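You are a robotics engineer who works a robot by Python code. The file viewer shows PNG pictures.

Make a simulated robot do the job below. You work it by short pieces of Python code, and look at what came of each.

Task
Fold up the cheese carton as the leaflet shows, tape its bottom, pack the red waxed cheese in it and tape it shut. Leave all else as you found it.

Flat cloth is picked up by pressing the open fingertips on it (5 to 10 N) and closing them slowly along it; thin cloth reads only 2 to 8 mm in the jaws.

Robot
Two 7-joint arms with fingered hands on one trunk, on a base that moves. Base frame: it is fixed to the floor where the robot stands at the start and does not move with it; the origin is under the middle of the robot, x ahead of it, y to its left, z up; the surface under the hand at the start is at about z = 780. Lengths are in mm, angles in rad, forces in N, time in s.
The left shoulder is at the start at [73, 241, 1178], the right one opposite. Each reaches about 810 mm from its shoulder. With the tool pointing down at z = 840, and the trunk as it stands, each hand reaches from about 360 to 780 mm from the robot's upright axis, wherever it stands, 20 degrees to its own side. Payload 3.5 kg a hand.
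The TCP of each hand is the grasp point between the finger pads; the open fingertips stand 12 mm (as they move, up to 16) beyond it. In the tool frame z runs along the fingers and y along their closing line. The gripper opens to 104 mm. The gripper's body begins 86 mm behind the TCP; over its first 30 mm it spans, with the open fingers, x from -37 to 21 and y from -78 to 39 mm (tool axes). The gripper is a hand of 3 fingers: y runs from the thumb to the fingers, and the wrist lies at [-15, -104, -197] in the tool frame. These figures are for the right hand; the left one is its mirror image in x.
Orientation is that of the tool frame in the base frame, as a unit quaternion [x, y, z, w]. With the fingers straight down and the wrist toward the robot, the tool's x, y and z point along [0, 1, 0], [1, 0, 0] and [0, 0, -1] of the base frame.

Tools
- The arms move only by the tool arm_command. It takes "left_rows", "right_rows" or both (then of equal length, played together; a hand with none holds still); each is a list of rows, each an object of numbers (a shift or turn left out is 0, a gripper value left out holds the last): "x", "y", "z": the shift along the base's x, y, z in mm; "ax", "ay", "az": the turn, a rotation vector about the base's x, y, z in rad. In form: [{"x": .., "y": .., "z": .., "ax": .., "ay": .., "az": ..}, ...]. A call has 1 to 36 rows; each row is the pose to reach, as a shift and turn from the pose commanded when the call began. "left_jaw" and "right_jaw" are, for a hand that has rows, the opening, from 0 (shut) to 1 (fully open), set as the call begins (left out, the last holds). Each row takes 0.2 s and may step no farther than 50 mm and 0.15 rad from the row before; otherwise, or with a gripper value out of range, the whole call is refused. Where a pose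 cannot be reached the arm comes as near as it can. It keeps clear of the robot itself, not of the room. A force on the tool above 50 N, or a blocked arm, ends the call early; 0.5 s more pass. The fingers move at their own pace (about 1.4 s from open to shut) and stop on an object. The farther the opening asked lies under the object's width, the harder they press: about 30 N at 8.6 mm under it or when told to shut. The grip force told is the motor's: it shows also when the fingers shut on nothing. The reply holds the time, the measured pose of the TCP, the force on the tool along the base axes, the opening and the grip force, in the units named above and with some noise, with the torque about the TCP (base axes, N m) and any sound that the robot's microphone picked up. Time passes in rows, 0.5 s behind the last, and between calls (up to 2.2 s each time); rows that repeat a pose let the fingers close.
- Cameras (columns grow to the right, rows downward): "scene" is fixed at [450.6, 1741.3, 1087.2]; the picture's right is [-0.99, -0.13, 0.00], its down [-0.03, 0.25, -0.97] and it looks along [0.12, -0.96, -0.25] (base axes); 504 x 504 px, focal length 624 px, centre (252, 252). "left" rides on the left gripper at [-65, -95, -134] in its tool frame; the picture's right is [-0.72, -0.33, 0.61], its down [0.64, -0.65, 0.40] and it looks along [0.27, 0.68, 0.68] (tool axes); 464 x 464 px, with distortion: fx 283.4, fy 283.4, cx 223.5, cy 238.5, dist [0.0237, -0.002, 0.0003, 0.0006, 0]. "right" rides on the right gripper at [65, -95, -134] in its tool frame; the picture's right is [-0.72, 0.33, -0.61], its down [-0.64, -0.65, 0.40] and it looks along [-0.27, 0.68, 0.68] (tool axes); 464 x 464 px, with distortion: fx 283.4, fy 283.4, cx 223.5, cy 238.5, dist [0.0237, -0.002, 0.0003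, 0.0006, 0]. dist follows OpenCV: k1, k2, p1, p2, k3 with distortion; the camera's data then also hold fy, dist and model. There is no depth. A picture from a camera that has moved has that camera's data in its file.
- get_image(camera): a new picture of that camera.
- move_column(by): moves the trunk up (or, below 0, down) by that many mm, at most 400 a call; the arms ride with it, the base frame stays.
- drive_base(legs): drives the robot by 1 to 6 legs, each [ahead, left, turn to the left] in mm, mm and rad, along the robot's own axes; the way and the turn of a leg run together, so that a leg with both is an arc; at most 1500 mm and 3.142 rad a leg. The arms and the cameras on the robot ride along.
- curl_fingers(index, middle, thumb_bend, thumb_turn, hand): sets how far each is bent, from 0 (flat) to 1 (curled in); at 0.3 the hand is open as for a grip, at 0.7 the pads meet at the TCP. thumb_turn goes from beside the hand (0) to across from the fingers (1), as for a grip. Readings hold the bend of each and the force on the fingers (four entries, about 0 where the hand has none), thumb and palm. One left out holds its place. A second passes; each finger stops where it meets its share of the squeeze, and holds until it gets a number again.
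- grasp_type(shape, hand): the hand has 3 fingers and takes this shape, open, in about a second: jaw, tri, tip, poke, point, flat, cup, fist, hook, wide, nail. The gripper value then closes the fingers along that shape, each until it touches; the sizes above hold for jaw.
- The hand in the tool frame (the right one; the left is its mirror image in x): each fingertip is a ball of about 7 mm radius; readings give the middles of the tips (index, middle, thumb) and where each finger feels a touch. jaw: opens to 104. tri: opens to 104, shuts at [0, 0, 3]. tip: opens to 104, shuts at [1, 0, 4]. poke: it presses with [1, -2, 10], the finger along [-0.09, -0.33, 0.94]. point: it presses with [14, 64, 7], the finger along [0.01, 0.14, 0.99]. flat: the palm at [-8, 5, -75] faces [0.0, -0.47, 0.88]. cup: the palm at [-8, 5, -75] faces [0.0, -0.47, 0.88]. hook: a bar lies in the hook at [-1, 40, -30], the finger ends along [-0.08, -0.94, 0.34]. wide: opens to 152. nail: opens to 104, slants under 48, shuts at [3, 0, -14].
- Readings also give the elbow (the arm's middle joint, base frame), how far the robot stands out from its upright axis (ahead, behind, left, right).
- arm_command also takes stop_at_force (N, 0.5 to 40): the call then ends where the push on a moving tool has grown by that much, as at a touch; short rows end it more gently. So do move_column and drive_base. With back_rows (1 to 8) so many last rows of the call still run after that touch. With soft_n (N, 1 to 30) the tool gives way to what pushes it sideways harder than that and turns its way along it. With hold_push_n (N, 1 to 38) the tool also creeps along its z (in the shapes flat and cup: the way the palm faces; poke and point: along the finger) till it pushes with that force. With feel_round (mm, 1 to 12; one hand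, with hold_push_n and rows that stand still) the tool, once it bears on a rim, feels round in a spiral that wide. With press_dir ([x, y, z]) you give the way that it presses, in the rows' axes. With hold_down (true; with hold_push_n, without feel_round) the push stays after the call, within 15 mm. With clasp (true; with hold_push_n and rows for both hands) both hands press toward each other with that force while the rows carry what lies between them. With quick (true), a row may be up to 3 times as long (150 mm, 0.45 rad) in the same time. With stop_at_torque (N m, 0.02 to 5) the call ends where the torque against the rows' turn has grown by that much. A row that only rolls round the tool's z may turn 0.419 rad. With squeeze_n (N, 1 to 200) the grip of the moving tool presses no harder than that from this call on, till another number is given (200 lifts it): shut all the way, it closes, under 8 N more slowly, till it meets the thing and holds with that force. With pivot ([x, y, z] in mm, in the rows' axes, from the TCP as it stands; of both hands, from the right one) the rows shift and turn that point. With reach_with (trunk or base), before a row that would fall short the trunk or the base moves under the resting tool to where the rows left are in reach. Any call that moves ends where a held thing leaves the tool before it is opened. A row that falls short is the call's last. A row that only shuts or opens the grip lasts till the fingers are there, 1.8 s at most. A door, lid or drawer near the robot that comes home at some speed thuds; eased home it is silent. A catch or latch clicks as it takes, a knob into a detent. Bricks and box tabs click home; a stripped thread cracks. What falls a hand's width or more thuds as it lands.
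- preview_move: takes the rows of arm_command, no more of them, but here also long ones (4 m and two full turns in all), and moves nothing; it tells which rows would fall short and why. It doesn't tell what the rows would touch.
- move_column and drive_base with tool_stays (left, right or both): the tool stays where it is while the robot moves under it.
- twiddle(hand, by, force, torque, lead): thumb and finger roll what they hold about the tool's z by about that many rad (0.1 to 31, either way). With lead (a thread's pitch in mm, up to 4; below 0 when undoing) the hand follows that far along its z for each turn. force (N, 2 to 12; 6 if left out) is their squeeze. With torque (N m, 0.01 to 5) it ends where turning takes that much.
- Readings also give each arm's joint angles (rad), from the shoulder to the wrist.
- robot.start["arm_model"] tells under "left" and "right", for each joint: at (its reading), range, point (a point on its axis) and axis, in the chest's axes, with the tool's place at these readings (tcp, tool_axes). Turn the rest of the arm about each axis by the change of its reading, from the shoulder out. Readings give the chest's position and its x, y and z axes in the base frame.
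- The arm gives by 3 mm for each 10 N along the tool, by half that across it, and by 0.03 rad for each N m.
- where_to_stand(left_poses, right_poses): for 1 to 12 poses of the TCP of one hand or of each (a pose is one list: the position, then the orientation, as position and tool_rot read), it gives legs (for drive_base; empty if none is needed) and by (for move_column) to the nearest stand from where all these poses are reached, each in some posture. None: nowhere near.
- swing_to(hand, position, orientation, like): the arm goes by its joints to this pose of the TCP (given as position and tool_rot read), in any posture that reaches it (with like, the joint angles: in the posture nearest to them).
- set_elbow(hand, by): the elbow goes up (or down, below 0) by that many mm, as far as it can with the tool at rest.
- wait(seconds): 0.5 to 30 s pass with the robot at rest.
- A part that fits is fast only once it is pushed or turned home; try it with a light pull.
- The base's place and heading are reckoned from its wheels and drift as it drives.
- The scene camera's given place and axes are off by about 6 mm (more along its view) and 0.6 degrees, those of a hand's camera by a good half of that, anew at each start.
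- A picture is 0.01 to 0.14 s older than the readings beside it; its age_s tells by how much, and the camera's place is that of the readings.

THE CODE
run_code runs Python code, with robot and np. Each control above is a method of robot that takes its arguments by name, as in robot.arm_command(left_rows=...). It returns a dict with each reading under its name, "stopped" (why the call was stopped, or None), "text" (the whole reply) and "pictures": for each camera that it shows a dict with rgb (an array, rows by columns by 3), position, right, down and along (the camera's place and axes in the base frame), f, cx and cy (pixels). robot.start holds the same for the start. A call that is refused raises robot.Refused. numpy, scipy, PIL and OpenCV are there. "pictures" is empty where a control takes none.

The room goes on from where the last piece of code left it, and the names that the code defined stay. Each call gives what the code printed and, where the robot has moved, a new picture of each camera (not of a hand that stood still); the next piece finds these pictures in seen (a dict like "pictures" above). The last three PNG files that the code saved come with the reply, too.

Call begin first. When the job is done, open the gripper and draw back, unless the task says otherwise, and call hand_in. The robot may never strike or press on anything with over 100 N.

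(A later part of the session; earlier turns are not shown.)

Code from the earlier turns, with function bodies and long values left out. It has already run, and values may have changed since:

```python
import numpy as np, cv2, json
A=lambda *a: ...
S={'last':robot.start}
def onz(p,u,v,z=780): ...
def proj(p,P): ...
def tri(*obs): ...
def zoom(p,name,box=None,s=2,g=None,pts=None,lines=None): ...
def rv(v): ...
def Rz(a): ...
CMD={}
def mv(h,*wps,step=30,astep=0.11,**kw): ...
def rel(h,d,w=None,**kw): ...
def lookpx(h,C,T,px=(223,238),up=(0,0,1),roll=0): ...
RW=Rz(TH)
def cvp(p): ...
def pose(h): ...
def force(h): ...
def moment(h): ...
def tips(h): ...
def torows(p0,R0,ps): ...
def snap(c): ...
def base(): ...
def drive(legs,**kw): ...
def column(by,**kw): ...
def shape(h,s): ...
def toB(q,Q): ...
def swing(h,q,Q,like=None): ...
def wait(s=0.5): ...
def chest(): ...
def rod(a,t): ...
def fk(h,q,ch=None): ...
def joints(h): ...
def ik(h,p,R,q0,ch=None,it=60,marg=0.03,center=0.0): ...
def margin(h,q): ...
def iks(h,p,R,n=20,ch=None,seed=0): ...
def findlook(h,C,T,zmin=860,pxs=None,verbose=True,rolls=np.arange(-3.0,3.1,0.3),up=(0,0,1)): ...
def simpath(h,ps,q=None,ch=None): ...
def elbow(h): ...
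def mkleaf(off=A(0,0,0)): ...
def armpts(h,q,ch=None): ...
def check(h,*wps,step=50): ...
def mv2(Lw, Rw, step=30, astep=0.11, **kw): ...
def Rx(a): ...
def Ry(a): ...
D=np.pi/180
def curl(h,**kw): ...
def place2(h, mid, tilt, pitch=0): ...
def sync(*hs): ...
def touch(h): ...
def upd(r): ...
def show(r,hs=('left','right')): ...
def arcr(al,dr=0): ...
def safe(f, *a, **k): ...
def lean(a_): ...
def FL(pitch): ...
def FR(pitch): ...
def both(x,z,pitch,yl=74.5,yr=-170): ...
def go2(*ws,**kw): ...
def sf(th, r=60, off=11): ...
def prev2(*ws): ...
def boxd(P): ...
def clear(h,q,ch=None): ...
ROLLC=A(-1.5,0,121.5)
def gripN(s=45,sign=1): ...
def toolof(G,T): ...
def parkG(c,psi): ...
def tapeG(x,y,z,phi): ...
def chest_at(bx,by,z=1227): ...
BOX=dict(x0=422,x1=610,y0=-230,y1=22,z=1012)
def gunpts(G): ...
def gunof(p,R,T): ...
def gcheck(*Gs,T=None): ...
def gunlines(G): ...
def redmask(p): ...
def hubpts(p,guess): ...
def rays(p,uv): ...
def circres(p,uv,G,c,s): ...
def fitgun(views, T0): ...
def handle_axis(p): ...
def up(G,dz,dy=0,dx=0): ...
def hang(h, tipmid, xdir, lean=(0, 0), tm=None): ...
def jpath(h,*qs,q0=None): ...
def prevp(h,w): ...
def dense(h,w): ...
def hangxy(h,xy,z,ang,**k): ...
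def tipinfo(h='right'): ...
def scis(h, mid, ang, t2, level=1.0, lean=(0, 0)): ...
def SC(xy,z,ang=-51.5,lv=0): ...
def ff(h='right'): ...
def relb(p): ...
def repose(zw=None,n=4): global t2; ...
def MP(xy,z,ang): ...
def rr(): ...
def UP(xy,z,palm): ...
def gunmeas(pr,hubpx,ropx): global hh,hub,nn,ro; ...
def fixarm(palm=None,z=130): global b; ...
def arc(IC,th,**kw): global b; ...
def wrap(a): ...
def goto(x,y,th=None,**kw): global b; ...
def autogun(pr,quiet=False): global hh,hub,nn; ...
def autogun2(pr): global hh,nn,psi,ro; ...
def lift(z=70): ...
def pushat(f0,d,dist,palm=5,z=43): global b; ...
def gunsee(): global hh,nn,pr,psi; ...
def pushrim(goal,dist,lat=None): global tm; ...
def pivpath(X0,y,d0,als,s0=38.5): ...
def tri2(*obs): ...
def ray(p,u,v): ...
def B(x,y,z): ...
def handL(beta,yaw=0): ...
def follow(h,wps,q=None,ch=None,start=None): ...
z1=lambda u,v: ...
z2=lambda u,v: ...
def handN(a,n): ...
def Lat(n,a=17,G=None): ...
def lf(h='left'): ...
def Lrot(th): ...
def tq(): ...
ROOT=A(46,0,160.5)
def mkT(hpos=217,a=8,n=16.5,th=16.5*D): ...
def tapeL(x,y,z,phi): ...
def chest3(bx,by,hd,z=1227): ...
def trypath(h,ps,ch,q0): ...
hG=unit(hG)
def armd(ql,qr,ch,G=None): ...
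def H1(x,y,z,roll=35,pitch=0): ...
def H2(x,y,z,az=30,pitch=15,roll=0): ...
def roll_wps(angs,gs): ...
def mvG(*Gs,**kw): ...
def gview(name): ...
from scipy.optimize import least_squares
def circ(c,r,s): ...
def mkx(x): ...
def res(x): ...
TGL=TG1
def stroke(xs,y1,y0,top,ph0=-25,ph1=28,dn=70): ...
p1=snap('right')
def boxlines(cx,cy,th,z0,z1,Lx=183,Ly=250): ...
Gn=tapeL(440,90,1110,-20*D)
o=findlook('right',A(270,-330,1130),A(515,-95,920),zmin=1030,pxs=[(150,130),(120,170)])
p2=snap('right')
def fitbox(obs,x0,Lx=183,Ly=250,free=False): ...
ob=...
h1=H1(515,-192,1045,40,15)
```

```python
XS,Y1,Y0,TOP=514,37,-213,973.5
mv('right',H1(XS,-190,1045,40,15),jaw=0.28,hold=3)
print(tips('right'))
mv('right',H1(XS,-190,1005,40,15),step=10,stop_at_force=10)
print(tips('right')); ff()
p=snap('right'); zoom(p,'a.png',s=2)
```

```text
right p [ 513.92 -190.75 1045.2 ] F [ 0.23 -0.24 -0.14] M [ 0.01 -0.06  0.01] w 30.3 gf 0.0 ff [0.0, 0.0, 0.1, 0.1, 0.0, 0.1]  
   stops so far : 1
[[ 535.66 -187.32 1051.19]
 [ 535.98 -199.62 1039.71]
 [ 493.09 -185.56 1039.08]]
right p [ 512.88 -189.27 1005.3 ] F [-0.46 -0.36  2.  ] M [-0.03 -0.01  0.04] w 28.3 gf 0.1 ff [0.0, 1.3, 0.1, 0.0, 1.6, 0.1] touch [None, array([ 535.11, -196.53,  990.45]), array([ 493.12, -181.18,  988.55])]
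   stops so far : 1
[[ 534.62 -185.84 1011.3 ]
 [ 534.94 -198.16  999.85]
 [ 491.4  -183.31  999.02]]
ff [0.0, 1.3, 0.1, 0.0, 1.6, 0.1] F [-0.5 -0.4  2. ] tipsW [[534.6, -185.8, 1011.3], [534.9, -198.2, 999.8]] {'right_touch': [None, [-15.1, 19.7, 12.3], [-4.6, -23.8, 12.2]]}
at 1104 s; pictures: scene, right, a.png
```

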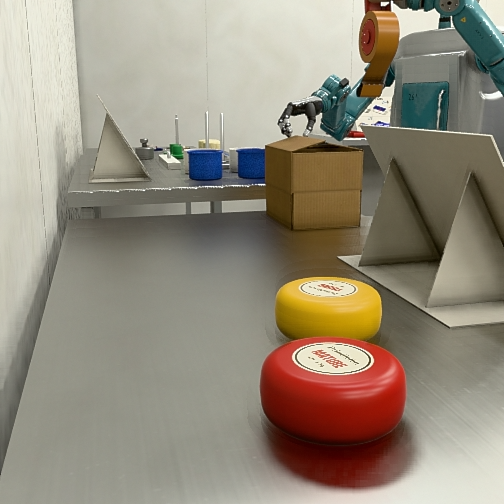

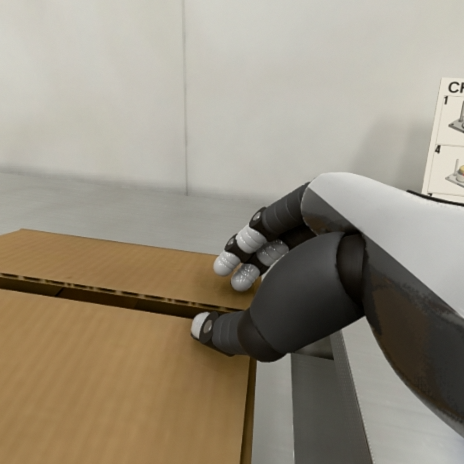

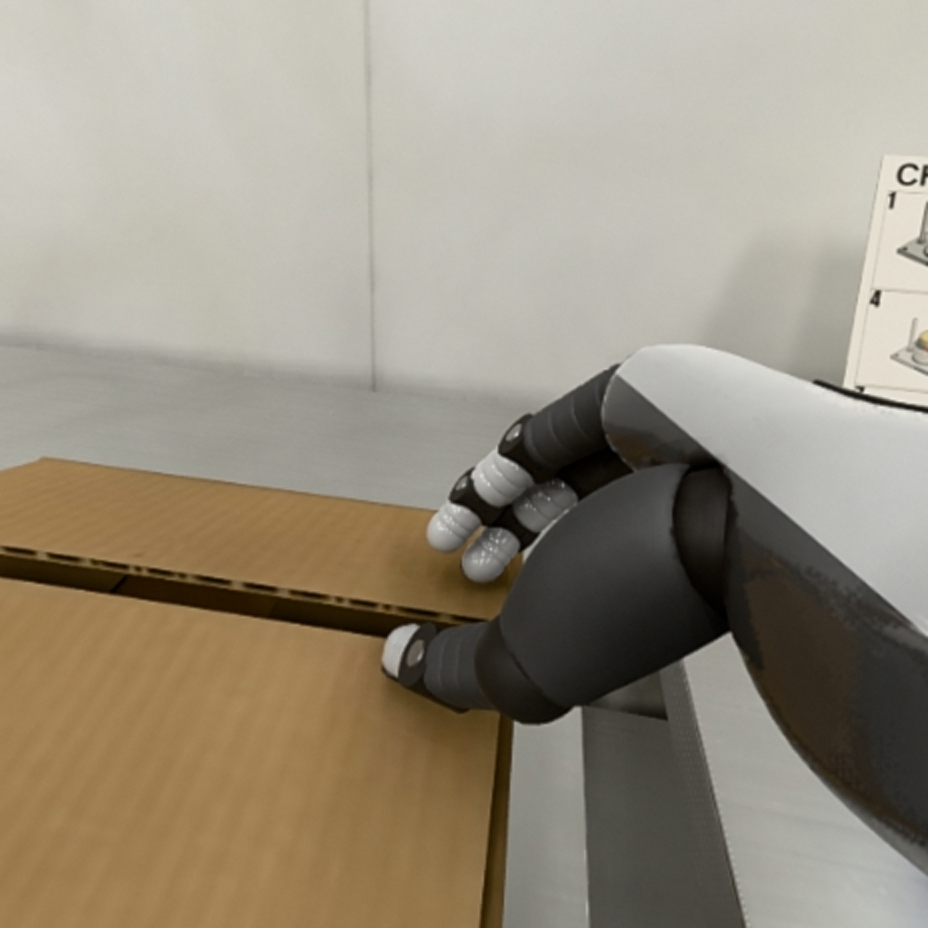

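```python
mv('right',H1(XS,-183,992,40,15),step=5,stop_at_force=14,hold=2); ff()
mv('right',H1(XS,-183,986,40,15),step=3,stop_at_force=14,hold=3); ff()
print(tips('right'))
```

```text
right p [ 514.5  -184.32  994.2 ] F [ 0.01 -1.98  4.26] M [-0.04 -0.02 -0.01] w 29.8 gf 0.0 ff [0.0, 2.0, 0.1, 0.1, 2.3, 0.0] touch [None, array([ 535.52, -192.37,  979.69]), array([ 494.05, -177.45,  976.38])]
   stops so far : 1
ff [0.0, 2.0, 0.1, 0.1, 2.3, 0.0] F [ 0.1 -1.2  4.5] tipsW [[536.2, -180.9, 1000.3], [536.1, -193.5, 988.4]] {'right_touch': [None, [-15.5, 18.7, 11.3], [-6.2, -24.5, 12.0]]}
  note right: off by [ 0.03 -1.13  4.2 ] mm, 0.007 rad
right p [ 514.03 -184.13  990.2 ] F [-0.04 -0.83  7.09] M [0.   0.09 0.04] w 30.2 gf 0.0 ff [0.0, 1.8, 0.0, 0.1, 4.8, 0.0] touch [None, array([ 535.5 , -192.78,  976.03]), array([ 494.59, -177.1 ,  974.1 ])]
   stops so far : 1
ff [0.0, 1.8, 0.0, 0.1, 4.8, 0.0] F [-0.4 -0.6  6. ] tipsW [[535.7, -180.7, 996.3], [536.0, -194.5, 984.9]] {'right_touch': [None, [-15.8, 19.3, 10.7], [-5.0, -23.2, 11.1]]}
[[ 535.75 -180.7   996.28]
 [ 536.02 -194.54  984.92]
 [ 492.56 -178.18  983.87]]
at 1107 s; pictures: scene, right
```

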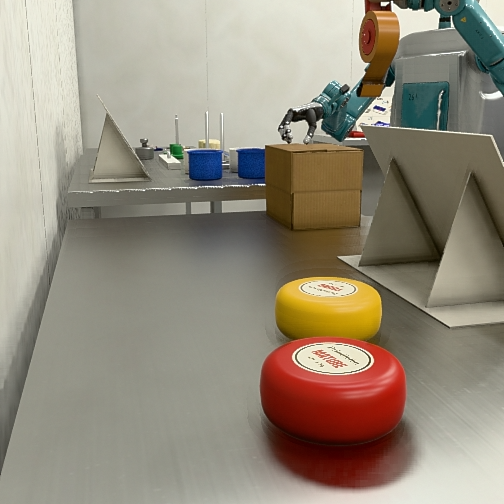

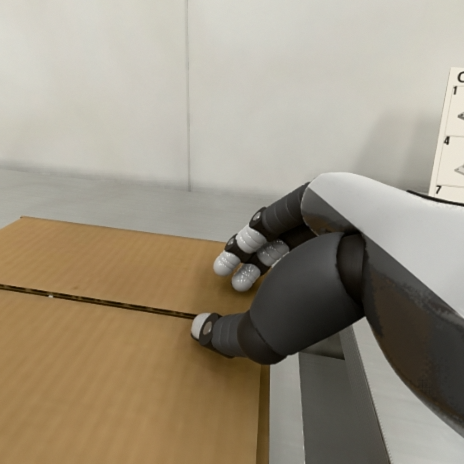

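```python
mv('right',H1(XS,-183,983,40,10),step=2,astep=0.02,stop_at_force=12,hold=3); ff()
mv('right',H1(XS,-183,980.5,40,10),step=2,astep=0.02,stop_at_force=8,hold=3); ff()
print(tips('right'))
check('left',toolof(tapeL(XS,Y1+60,1060,-25*D),TGL),toolof(tapeL(XS,Y1+45,TOP-55,-25*D),TGL))
```

```text
note right: off by [-0.1   1.28  6.6 ] mm, 0.013 rad
right p [ 513.9  -181.72  989.6 ] F [ 0.52 -0.04  8.89] M [ 0.   -0.08 -0.02] w 29.9 gf 0.1 ff [0.0, 6.2, 0.0, 0.0, 2.5, 0.0] touch [None, array([ 534.9 , -187.7 ,  973.98]), array([ 490.89, -176.22,  973.83])]
   stops so far : 1
ff [0.0, 6.2, 0.0, 0.0, 2.5, 0.0] F [0.7 0.2 8.7] tipsW [[535.7, -177.1, 994.4], [535.8, -189.7, 982.7]] {'right_touch': [None, [-14.8, 19.1, 11.7], [-5.9, -25.5, 11.1]]}
  note right: off by [1.17 0.68 7.  ] mm, 0.013 rad
right p [ 515.17 -182.32  987.5 ] F [ 1.4   0.36 11.23] M [-0.07 -0.16 -0.04] w 25.3 gf 1.1 ff [0.0, 9.4, 0.0, 0.0, 1.9, 0.0] touch [None, array([ 532.03, -188.51,  973.08]), array([ 501.7 , -176.58,  973.48])]
   stops so far : 1
ff [0.0, 9.4, 0.0, 0.0, 1.9, 0.0] F [ 0.7 -0.2 12.1] tipsW [[534.8, -177.3, 991.7], [534.0, -190.6, 981.6]] {'right_touch': [None, [-14.2, 15.2, 9.9], [-4.6, -15.9, 11.7]]}
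[[ 534.84 -177.31  991.74]
 [ 533.99 -190.65  981.63]
 [ 500.71 -178.32  984.46]]
left maxerr 0.0 0.0 margin 0.77 clear leaf/table [160 269 101] q [ 1.05  0.37 -0.    0.83  1.77 -1.01  0.45] elbow [ 122.85   32.67 1077.93]
    every row is in reach
at 1111 s; pictures: scene, right
```

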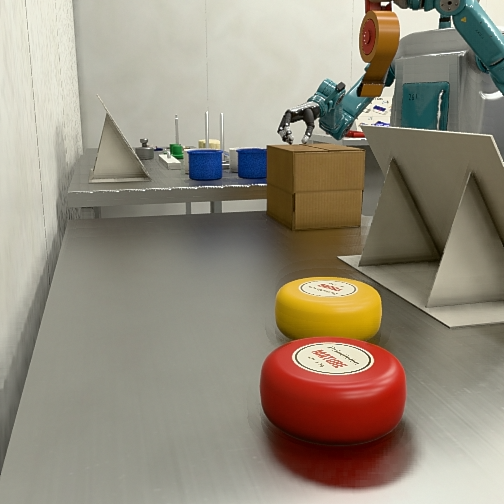

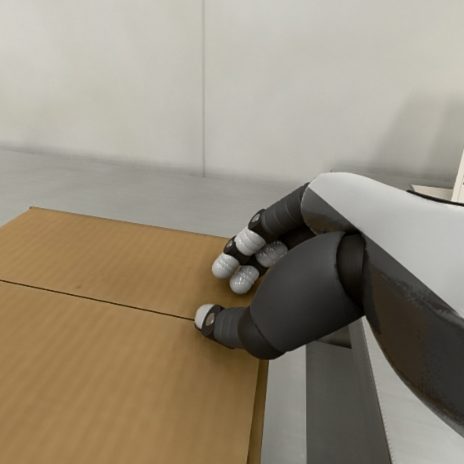

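```python
wait(2); ff(); print(tips('right'),S['last']['right_gripper_width'])
p=snap('right'); 
zoom(p,'a.png',box=(0,170,300,464),s=3,g=20,lines=boxlines(514,-88,0,972,973)+[(A(514,37,973),A(514,-213,973))])
```

```text
left p [ 462.92   32.35 1344.5 ] F [ 0.04 -0.2  -4.23] M [-0.39 -0.15  0.03] w 1.5 gf 29.9 ff [18.8, 18.8, 0.0, 0.0, 25.8, 11.0] touch [array([ 433.6 ,   76.06, 1345.47]), array([ 435.2 ,   79.54, 1327.89]), array([ 428.48,   97.8 , 1355.33])]
right p [ 514.72 -182.36  987.6 ] F [-0.01  0.25 11.34] M [-0.03 -0.13 -0.03] w 28.2 gf 0.7 ff [0.0, 9.7, 0.0, 0.0, 1.7, 0.1] touch [None, array([ 532.3 , -187.72,  973.13]), array([ 497.32, -176.59,  973.33])]
   stops so far : 1
ff [0.0, 9.7, 0.0, 0.0, 1.7, 0.1] F [-1.2  0.8 11.8] tipsW [[535.3, -177.7, 992.0], [534.2, -190.3, 982.5]] {'right_touch': [None, [-13.6, 15.8, 10.6], [-4.7, -19.8, 11.2]]}
[[ 535.35 -177.75  992.  ]
 [ 534.19 -190.28  982.5 ]
 [ 495.51 -178.64  983.44]] 28.2
at 1113 s; pictures: scene, right, a.png
```

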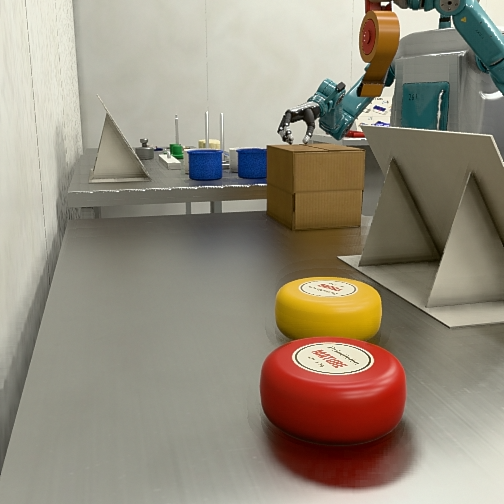

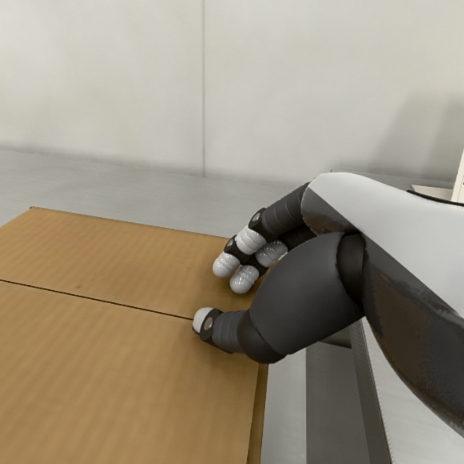

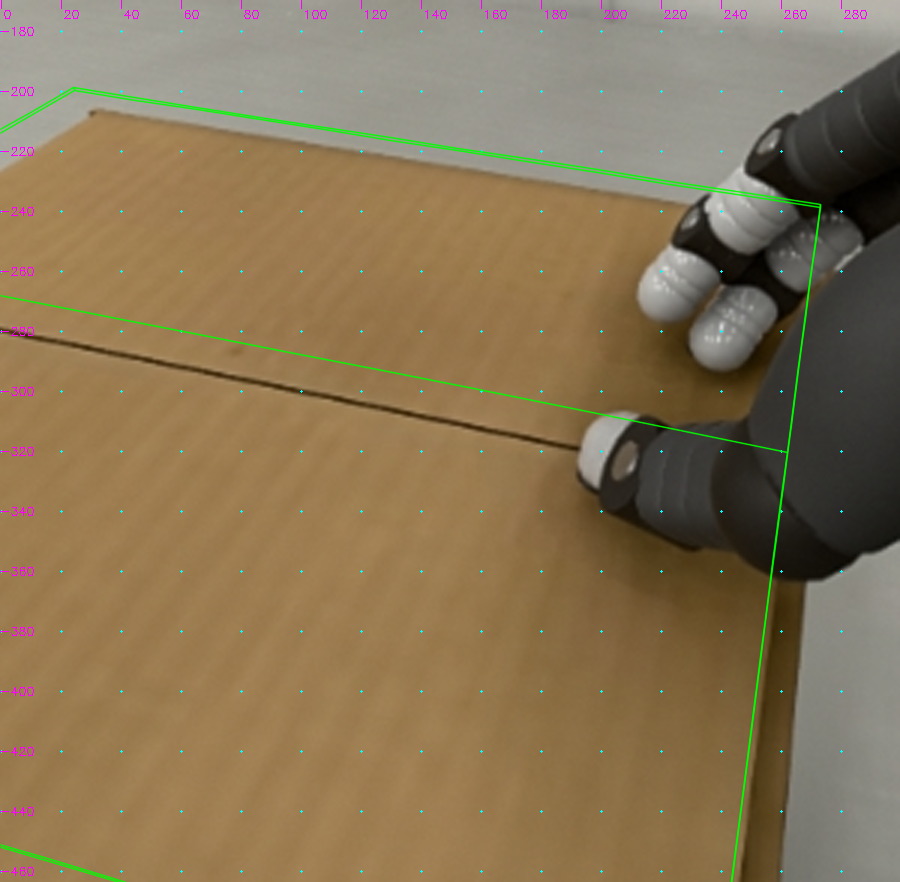

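```python
print('cam',p['position'])
for z in(973,970,967):
    print(z,[onz(p,u,v,z)[:2] for u,v in[(0,279.5),(100,300),(193,319.5),(31,206.5),(220,236.5),(257,365),(246,463)]])
s=snap('scene'); zoom(s,'a.png',box=(250,90,390,240),s=6,g=10)
```

```text
cam [ 396.26 -208.39 1116.1 ]
973 [array([504.48, -34.06]), array([ 504.2 , -108.56]), array([ 503.97, -171.41]), array([594.25,  19.49]), array([ 594.79, -167.55]), array([ 483.96, -213.43]), array([ 440.75, -213.99])]
970 [array([506.75, -30.41]), array([ 506.47, -106.47]), array([ 506.23, -170.64]), array([598.4 ,  24.26]), array([ 598.95, -166.7 ]), array([ 485.8 , -213.54]), array([ 441.68, -214.11])]
967 [array([509.01, -26.75]), array([ 508.73, -104.38]), array([ 508.48, -169.86]), array([602.55,  29.04]), array([ 603.11, -165.84]), array([ 487.64, -213.64]), array([ 442.61, -214.23])]
at 1113 s; pictures: a.png
```

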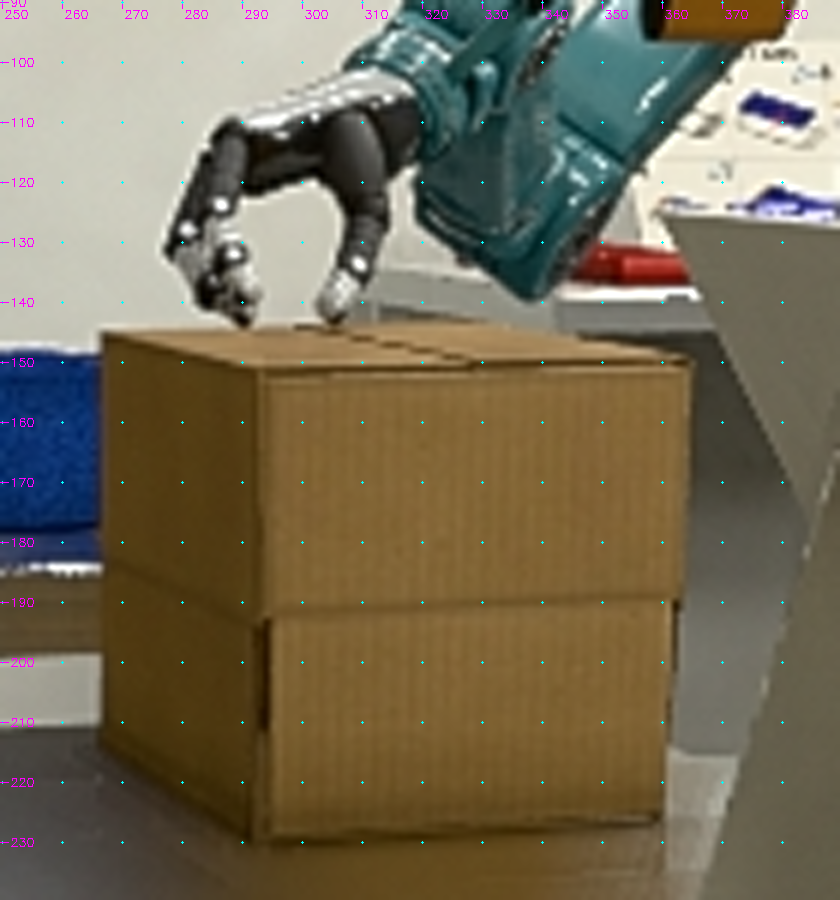

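```python
XS=507
mvG(tapeL(XS,Y1+60,1060,-25*D),tapeL(XS,Y1+40,TOP-55,-25*D),hold=3); lf()
s=snap('scene'); zoom(s,'a.png',box=(250,30,420,240),s=4.5,g=10)
p=snap('right'); zoom(p,'b.png',s=2,lines=gunlines(gunof(*pose('left'),TGL)))
```

```text
left p [ 530.32   42.77 1157.1 ] F [-0.2   0.09 -4.24] M [-0.39 -0.14 -0.01] w 1.5 gf 29.8 ff [18.8, 18.8, 0.0, 0.0, 25.4, 11.7] touch [array([ 501.02,   85.93, 1154.34]), array([ 503.08,   88.11, 1136.68]), array([ 495.87,  108.7 , 1162.73])]
   stops so far : 1
left ff [18.8, 18.8, 0.0, 0.0, 25.4, 11.7] F [ 0.1  0.2 -4.5] M [-0.39 -0.14 -0.01] tips(x,a,n) [[-5.4, -0.1, 30.1], [11.3, 1.2, 24.7], [-49.9, 54.4, 8.1]] touch [[-7.4, -1.6, 28.3], [9.0, 0.7, 21.4], [-21.2, -8.6, 8.9]] w 1.5
at 1116 s; pictures: scene, left, a.png, b.png
```

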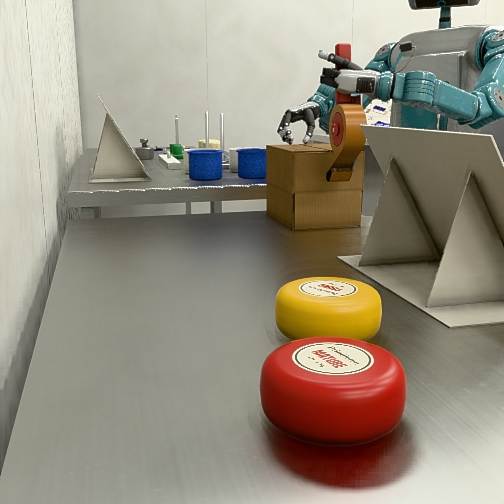

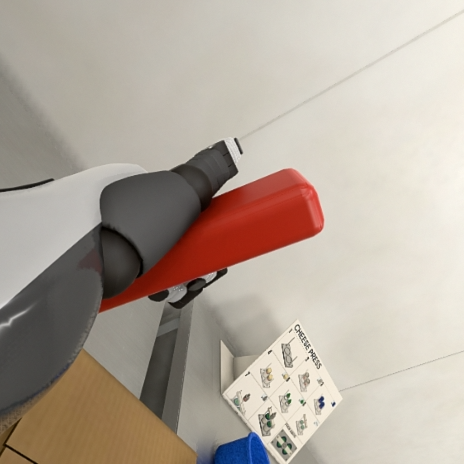

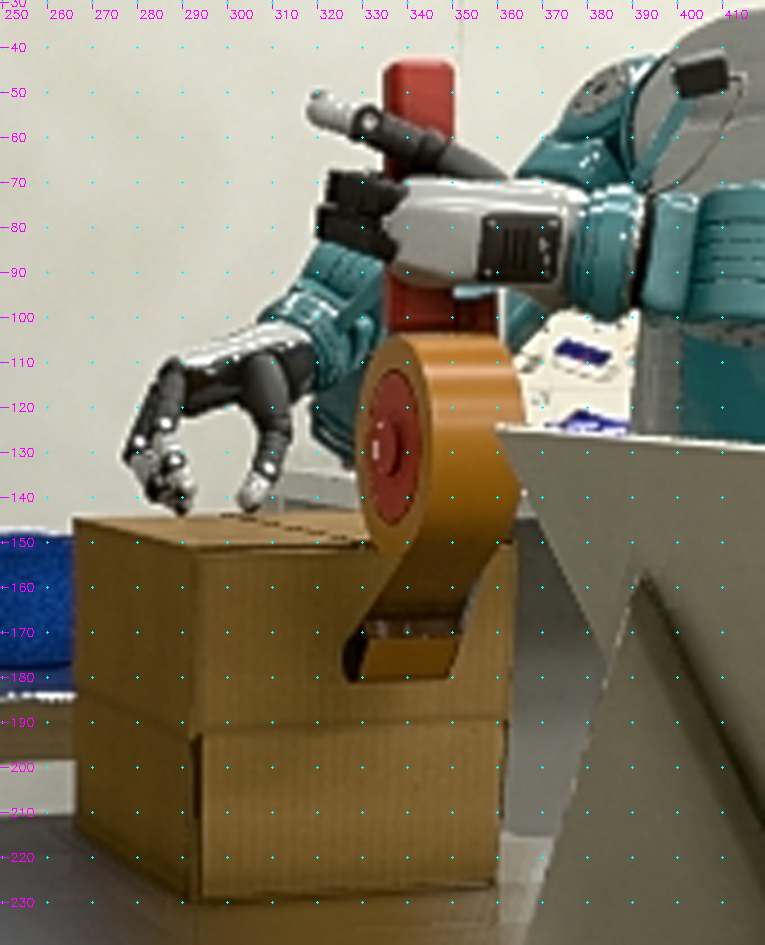

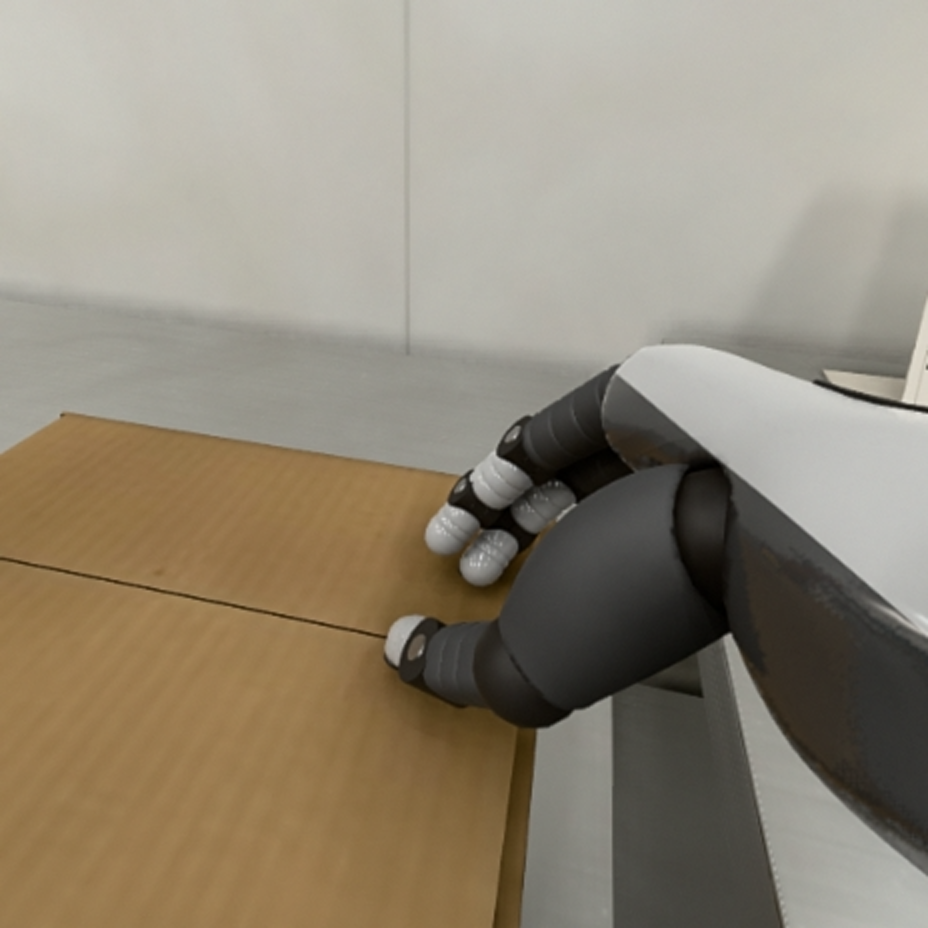

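```python
def scavg(n=4,c='scene'):
    ps=[snap(c) for i in range(n)]; q=dict(ps[-1]); q['rgb']=np.mean([x['rgb'].astype(float) for x in ps],0).round().astype(np.uint8); return q
s=scavg()
G=gunof(*pose('left'),TGL); print(G[0])
print('corners',proj(s,[A(507+91.5,37,973),A(507-91.5,37,973),A(507,37,973),A(507+91.5,-213,973),A(507+91.5,37,780)]))
print('roller',proj(s,[G[0]+G[1]@A(0,k,0) for k in(25,-25)]),'hub',proj(s,G[0]+G[1]@(ROLLC+A(0,25,0))),'handle top',proj(s,G[0]+G[1]@(ROOT+hG*130)))
zoom(s,'a.png',box=(280,95,380,200),s=9,g=5)
```

```text
[506.68  80.79 919.42]
corners [[293.1  141.8 ]
 [365.18 140.38]
 [329.66 141.08]
 [265.3  134.91]
 [291.8  222.13]]
roller [[325.74 165.91]
 [345.75 165.29]] hub [[335.49 118.86]] handle top [[342.84  32.27]]
at 1116 s; pictures: a.png
```

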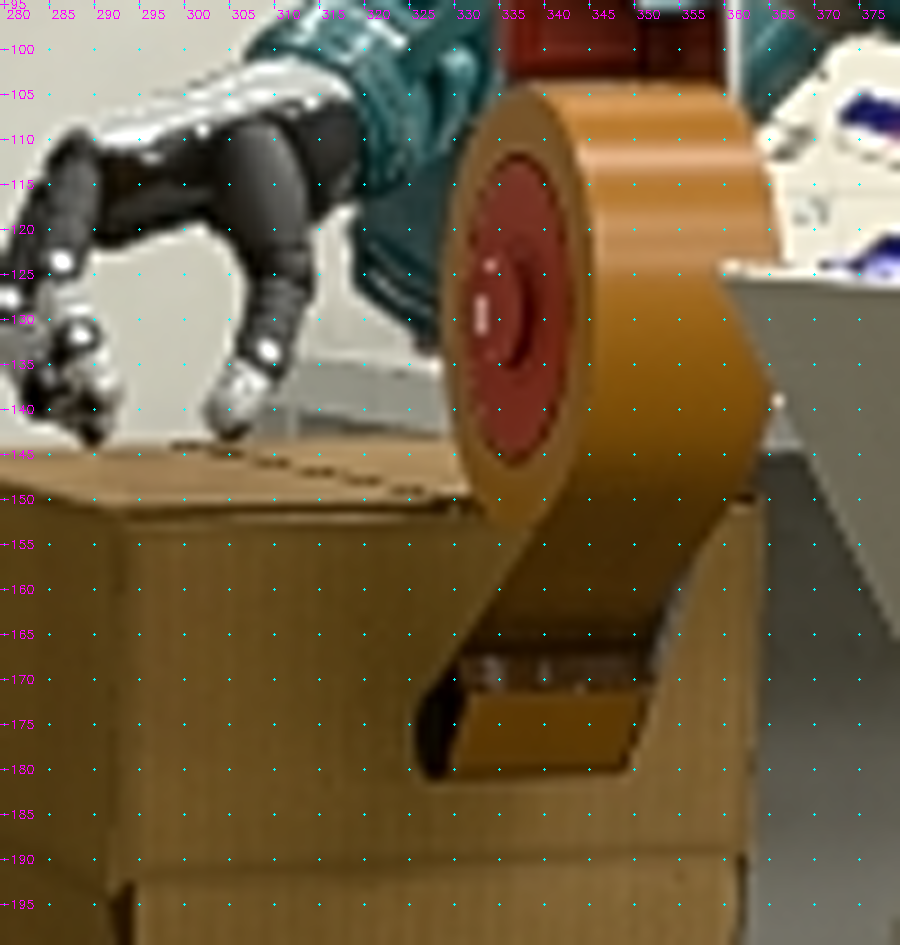

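```python
XS=514
def gs(tag=''):
    T=pose('left'); G=gunof(*T,TGL); F=force('left'); M=moment('left')
    com=G[0]+G[1]@A(16.5,0,135); Fg=A(0,0,-4.05); Mg=np.cross((com-T[0])/1000,Fg)
    Fe=F-Fg; Me=M-Mg; r=(G[0]-T[0])/1000
    c=gunof(*CMD['left'],TGL)[0] if 'left' in CMD else G[0]
    ph=np.arctan2(-G[1][1,2],G[1][2,2])/D
    print(tag,'roller',np.round(G[0],1),'dev',np.round(G[0]-c,1),'phi %.1f'%ph,'Fe',np.round(Fe,1),'Me',np.round(Me,2),'rxF',np.round(np.cross(r,Fe),2),'ff',S['last']['left_finger forces'],'| R',np.round(force('right'),1),S['last'].get('sound',''))
mvG(tapeL(XS,Y1+22,TOP-57,-25*D),hold=4,quiet=True); gs()
for y in (52,48,45,42):
    r=mvG(tapeL(XS,y,TOP-57,-25*D),step=3,hold=4,quiet=True); gs(y)
    if force('left')[1]>2.5: break
print(r['text'])
s=scavg(); zoom(s,'a.png',box=(280,95,380,200),s=9,g=5)
```

```text
roller [512.6  60.8 917.1] dev [-1.4  1.8  0.6] phi -24.8 Fe [0.8 0.2 0.5] Me [-0.07  0.01  0.01] rxF [ 0.07 -0.19 -0.04] ff [18.9, 18.9, 0.0, 0.0, 25.6, 11.7] | R [-0.4  0.4 10.4] 
52 roller [513.3  54.6 917.6] dev [-0.7  2.6  1.1] phi -24.8 Fe [ 0.1 -0.5  0.1] Me [-0.01 -0.    0.02] rxF [-0.11 -0.03  0.01] ff [18.9, 19.0, 0.0, 0.0, 25.6, 11.8] | R [ 0.7  0.1 11.5] 
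48 roller [514.3  50.8 916.9] dev [0.3 2.8 0.4] phi -24.8 Fe [ 0.2 -0.4  0.6] Me [-0.01 -0.03  0.  ] rxF [-0.07 -0.02  0.  ] ff [18.9, 19.0, 0.0, 0.0, 25.5, 11.8] | R [ 0.9  0.9 11.5] 
45 roller [513.3  47.7 917.5] dev [-0.7  2.7  1. ] phi -24.8 Fe [ 1.1  0.4 -0.2] Me [-0.04 -0.02  0.01] rxF [ 0.09 -0.27 -0.05] ff [18.8, 19.0, 0.0, 0.1, 25.6, 11.8] | R [ 0.3 -0.3 10.8] 
42 roller [513.3  45.3 917.2] dev [-0.7  3.3  0.7] phi -24.8 Fe [-0.3  0.2  0. ] Me [-0.03 -0.03  0.  ] rxF [0.06 0.08 0.01] ff [18.8, 19.0, 0.0, 0.0, 25.6, 11.9] | R [ 0.  -0.4 12.2] 
clock: 1121.9
left_position: [497.6, 202.0, 1154.9]
left_tool_rot: [0.191, 0.594, -0.344, 0.702]
left_force: [-0.4, 0.1, -4.0]
left_mean force: [0.11, 0.17, -4.17]
left_moment: [-0.28, -0.24, 0.0]
left_gripper_width: 1.5
left_gripper_force: 30.4
left_shape: hook
left_bend: [0.94, 0.98, 0.75, 0.11]
left_finger forces: [18.8, 19.0, 0.0, 0.0, 25.6, 11.9]
left_fingertips: [[-5.4, -9.3, -48.5], [11.3, -5.6, -52.7], [-49.9, 49.2, -42.2]]
left_touch: [[-6.7, -9.3, -51.1], [8.7, -5.3, -55.7], [-21.4, -7.9, -70.9]]
left_joint angles: [0.962, 0.445, -0.241, 1.037, 1.93, -0.805, 0.536]
left_elbow: [82.2, 79.6, 1061.3]
right_position: [545.9, 17.1, 987.7]
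right_tool_rot: [0.55, 0.756, 0.266, -0.235]
right_force: [0.2, -0.4, 12.2]
right_mean force: [-0.11, 0.21, 11.24]
right_moment: [-0.02, -0.18, 0.0]
right_gripper_width: 28.7
right_gripper_force: 0.8
right_shape: jaw
right_bend: [0.6, 0.61, 0.59, 1.0]
right_finger forces: [0.1, 9.6, 0.0, 0.0, 2.0, 0.0]
right_fingertips: [[6.2, 20.4, 3.4], [-9.7, 18.9, 2.6], [0.3, -19.9, 2.0]]
right_touch: [-, [-14.1, 17.4, 9.5], [-4.7, -21.8, 11.1]]
right_joint angles: [0.876, 0.086, -0.824, 1.545, 0.035, -1.138, 1.506]
right_elbow: [441.1, -411.9, 1020.7]
left joints allow a turn about the tool's z of: [0.698, -1.047]
trunk travel left (down, up): [-320.0, 434.0]
robot x, y, heading: [67.8, -386.6, 0.638]
stands out: [754.0, 240.0, 442.0, 313.0]
chest position: [99.2, -362.5, 1224.4]
chest axes: [[0.7982, 0.592, -0.1118], [-0.5957, 0.8032, -0.0001], [0.0897, 0.0667, 0.9937]]
stops so far: 1
at 1122 s; pictures: scene, left, a.png
```

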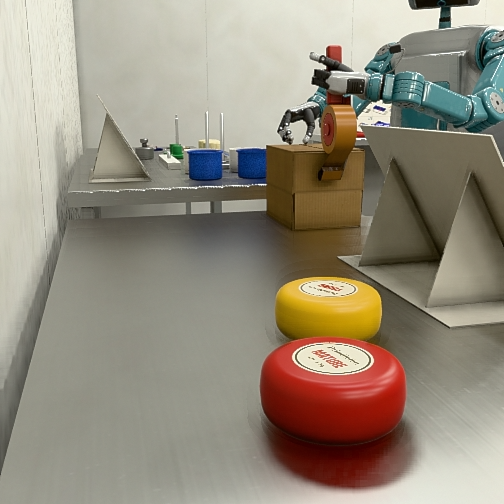

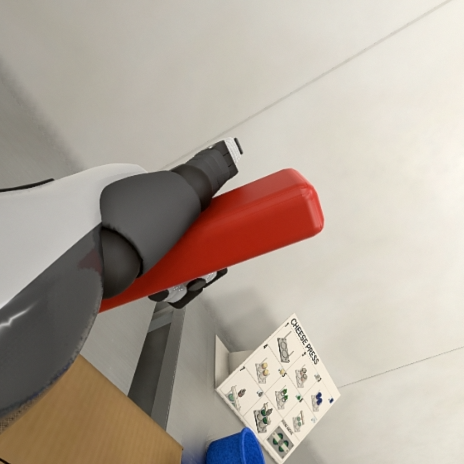

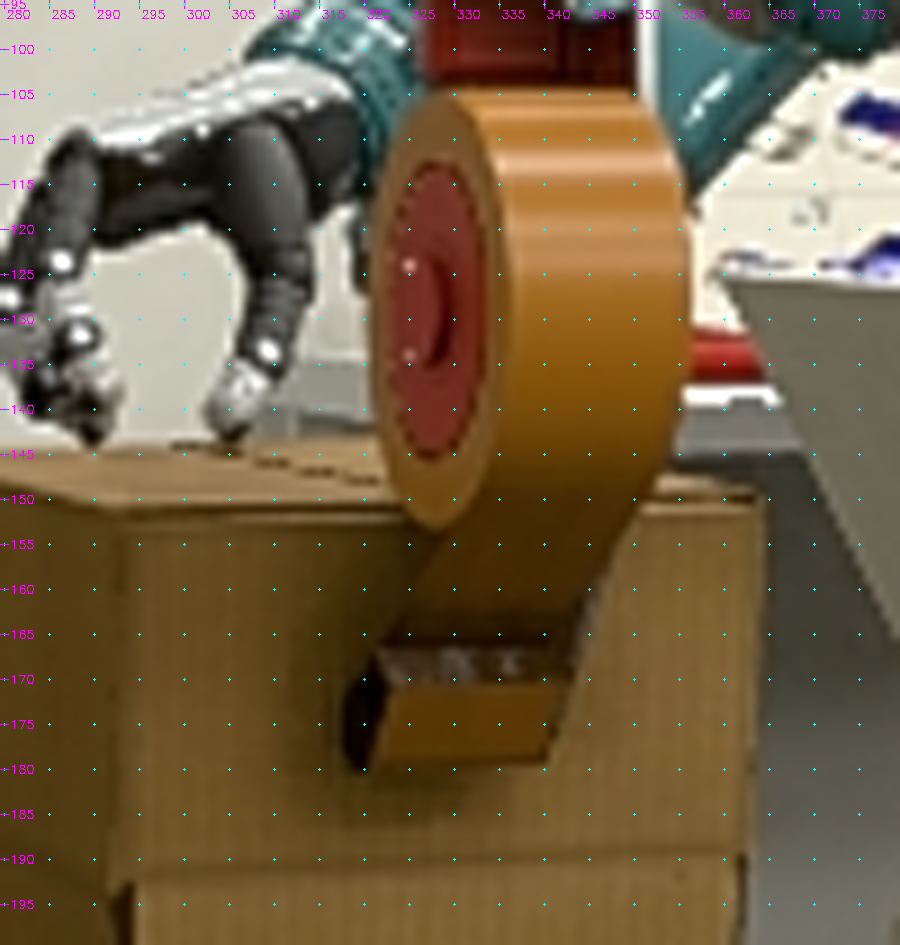

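```python
def mforce(h):
    L=S['last']; return RW.T@A(L.get(h+'_mean force',L[h+'_force']))
def gs(tag=''):
    T=pose('left'); G=gunof(*T,TGL); F=mforce('left'); M=moment('left')
    com=G[0]+G[1]@A(16.5,0,135); Fg=A(0,0,-4.05); Mg=np.cross((com-T[0])/1000,Fg)
    Fe=F-Fg; Me=M-Mg; r=(G[0]-T[0])/1000
    c=gunof(*CMD['left'],TGL)[0] if 'left' in CMD else G[0]
    ph=np.arctan2(-G[1][1,2],G[1][2,2])/D
    print(tag,'rol',np.round(G[0],1),'dev',np.round(G[0]-c,1),'phi %.1f'%ph,'Fe',np.round(Fe,1),'Me',np.round(Me,2),'rxF',np.round(np.cross(r,Fe),2),'ff',[S['last']['left_finger forces'][i] for i in(0,1,4,5)],'| R',np.round(mforce('right'),1),[v for k,v in S['last'].items() if 'sound' in k or 'hear' in k])
    return Fe,Me
for y in (39,36,33,30,27):
    r=mvG(tapeL(XS,y,TOP-57,-25*D),step=3,hold=4,quiet=True); Fe,Me=gs(y)
    if Fe[1]>2.5 or Me[0]>0.6: break
s=scavg(); zoom(s,'a.png',box=(280,95,380,200),s=9,g=5)
```

```text
39 rol [514.2  40.3 917.3] dev [0.2 1.3 0.8] phi -24.8 Fe [-0.  -0.3  0.1] Me [-0.02 -0.02  0.03] rxF [-0.06  0.01  0.01] ff [18.9, 18.9, 25.6, 11.8] | R [-0.1  0.3 11.5] []
36 rol [513.5  39.2 917.8] dev [-0.5  3.2  1.3] phi -24.8 Fe [-0.  -0.3  0.1] Me [-0.06 -0.03  0.  ] rxF [-0.06  0.01  0.01] ff [18.9, 19.0, 25.6, 11.7] | R [-0.2  0.4 11.7] []
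33 rol [513.7  35.2 917.2] dev [-0.3  2.2  0.7] phi -24.8 Fe [-0.  -0.1 -0.1] Me [-0.03 -0.04 -0.02] rxF [-0.03 -0.    0.  ] ff [18.9, 19.1, 25.6, 11.8] | R [ 0.2 -0.3 11.4] []
30 rol [513.5  32.1 917.5] dev [-0.5  2.1  1. ] phi -24.6 Fe [-0.1  0.5 -0.3] Me [ 0.07 -0.04  0.  ] rxF [ 0.1   0.03 -0.01] ff [18.8, 20.6, 25.3, 14.1] | R [ 0.2 -0.2 11.7] []
27 rol [514.2  29.9 916.5] dev [ 0.2  2.9 -0. ] phi -24.5 Fe [-0.1  1.2  0.2] Me [ 0.27 -0.01  0.01] rxF [ 0.3   0.02 -0.02] ff [19.6, 20.5, 22.9, 18.2] | R [ 0.  -0.2 11.4] []
at 1127 s; pictures: scene, left, a.png
```

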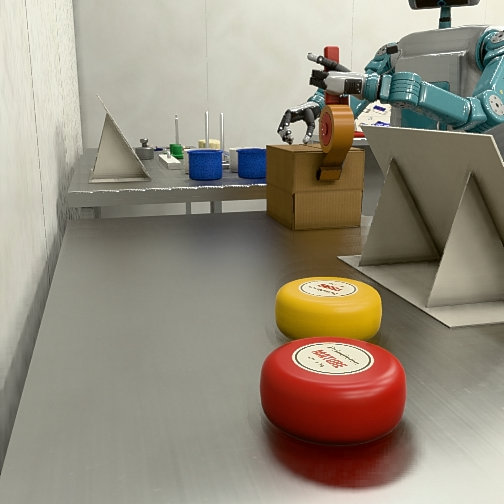

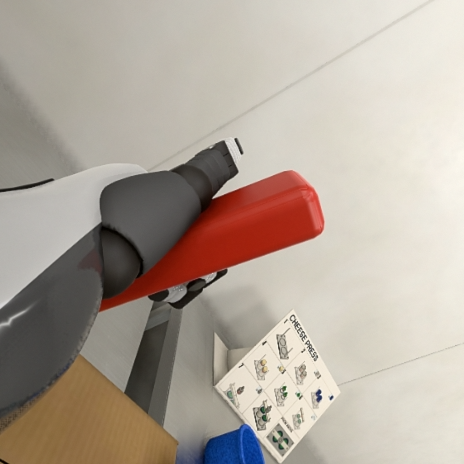

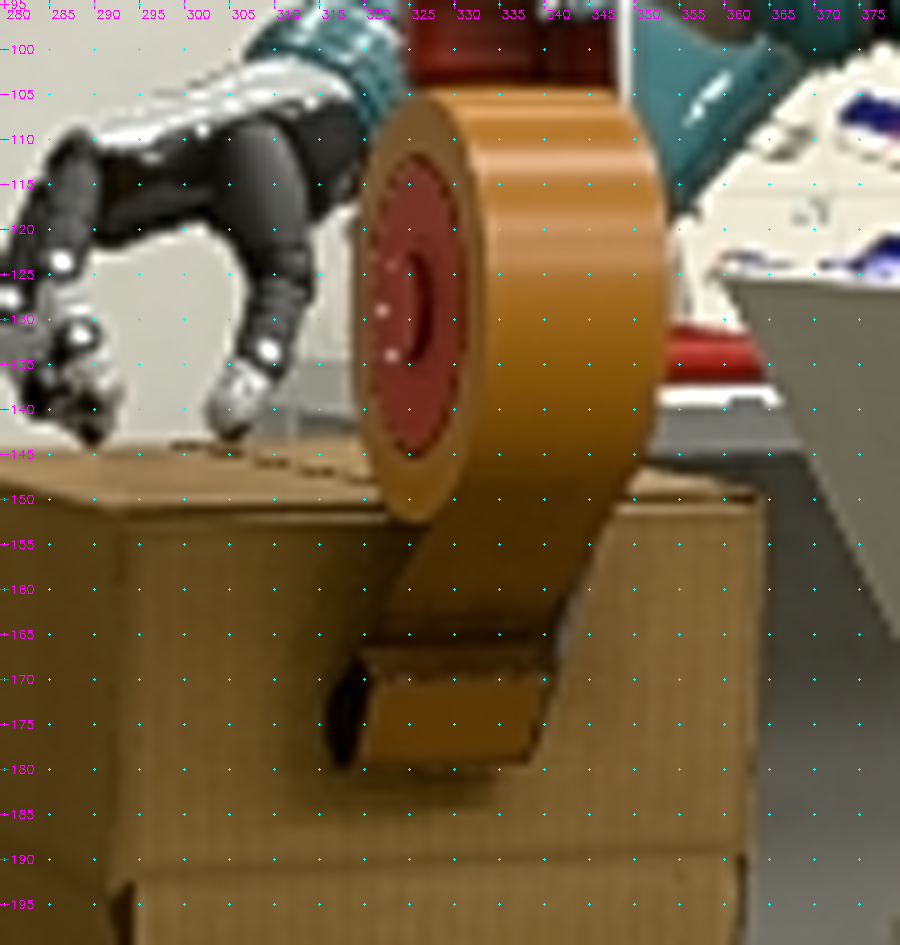

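```python
for y in (23,19):
    r=mvG(tapeL(XS,y,TOP-57,-25*D),step=3,hold=4,quiet=True); Fe,Me=gs(y)
for z in (-51,-45):
    r=mvG(tapeL(XS,19,TOP+z,-25*D),step=2,hold=4,quiet=True); Fe,Me=gs(z)
print(r['text'][-400:])
s=scavg(); zoom(s,'a.png',box=(280,95,380,200),s=9,g=5)
```

```text
23 rol [514.3  28.8 919. ] dev [0.3 5.8 2.5] phi -24.0 Fe [-0.1  2.3 -0.1] Me [ 0.52  0.01 -0.02] rxF [ 0.53  0.01 -0.05] ff [20.3, 20.9, 20.6, 22.4] | R [-0.1 -0.6 11.5] []
19 rol [515.2  26.6 918.1] dev [1.2 7.6 1.6] phi -23.7 Fe [-0.1  3.3  0. ] Me [ 0.66 -0.03 -0.01] rxF [ 0.78  0.01 -0.07] ff [20.8, 21.4, 18.3, 26.4] | R [-0.1 -0.2 11.4] []
-51 rol [513.9  26.6 923.8] dev [-0.1  7.6  1.3] phi -23.8 Fe [ 0.   3.1 -0.3] Me [ 0.71  0.02 -0.03] rxF [ 0.72 -0.02 -0.07] ff [20.9, 21.4, 18.4, 26.5] | R [-0.1 -0.  11.6] []
-45 rol [514.1  26.3 930. ] dev [0.1 7.3 1.5] phi -23.9 Fe [-0.2  3.2 -0.6] Me [ 0.68  0.02 -0.05] rxF [ 0.73  0.03 -0.07] ff [20.8, 21.5, 18.6, 26.1] | R [-0.  -0.7 11.6] []
 0.035, -1.14, 1.506]
right_elbow: [441.1, -411.9, 1020.7]
left joints allow a turn about the tool's z of: [0.873, -1.222]
trunk travel left (down, up): [-320.0, 434.0]
robot x, y, heading: [67.8, -386.6, 0.638]
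stands out: [747.0, 240.0, 433.0, 313.0]
chest position: [99.1, -362.2, 1224.4]
chest axes: [[0.7982, 0.592, -0.1118], [-0.5958, 0.8032, -0.0004], [0.0896, 0.0669, 0.9937]]
stops so far: 1
at 1133 s; pictures: scene, left, a.png
```

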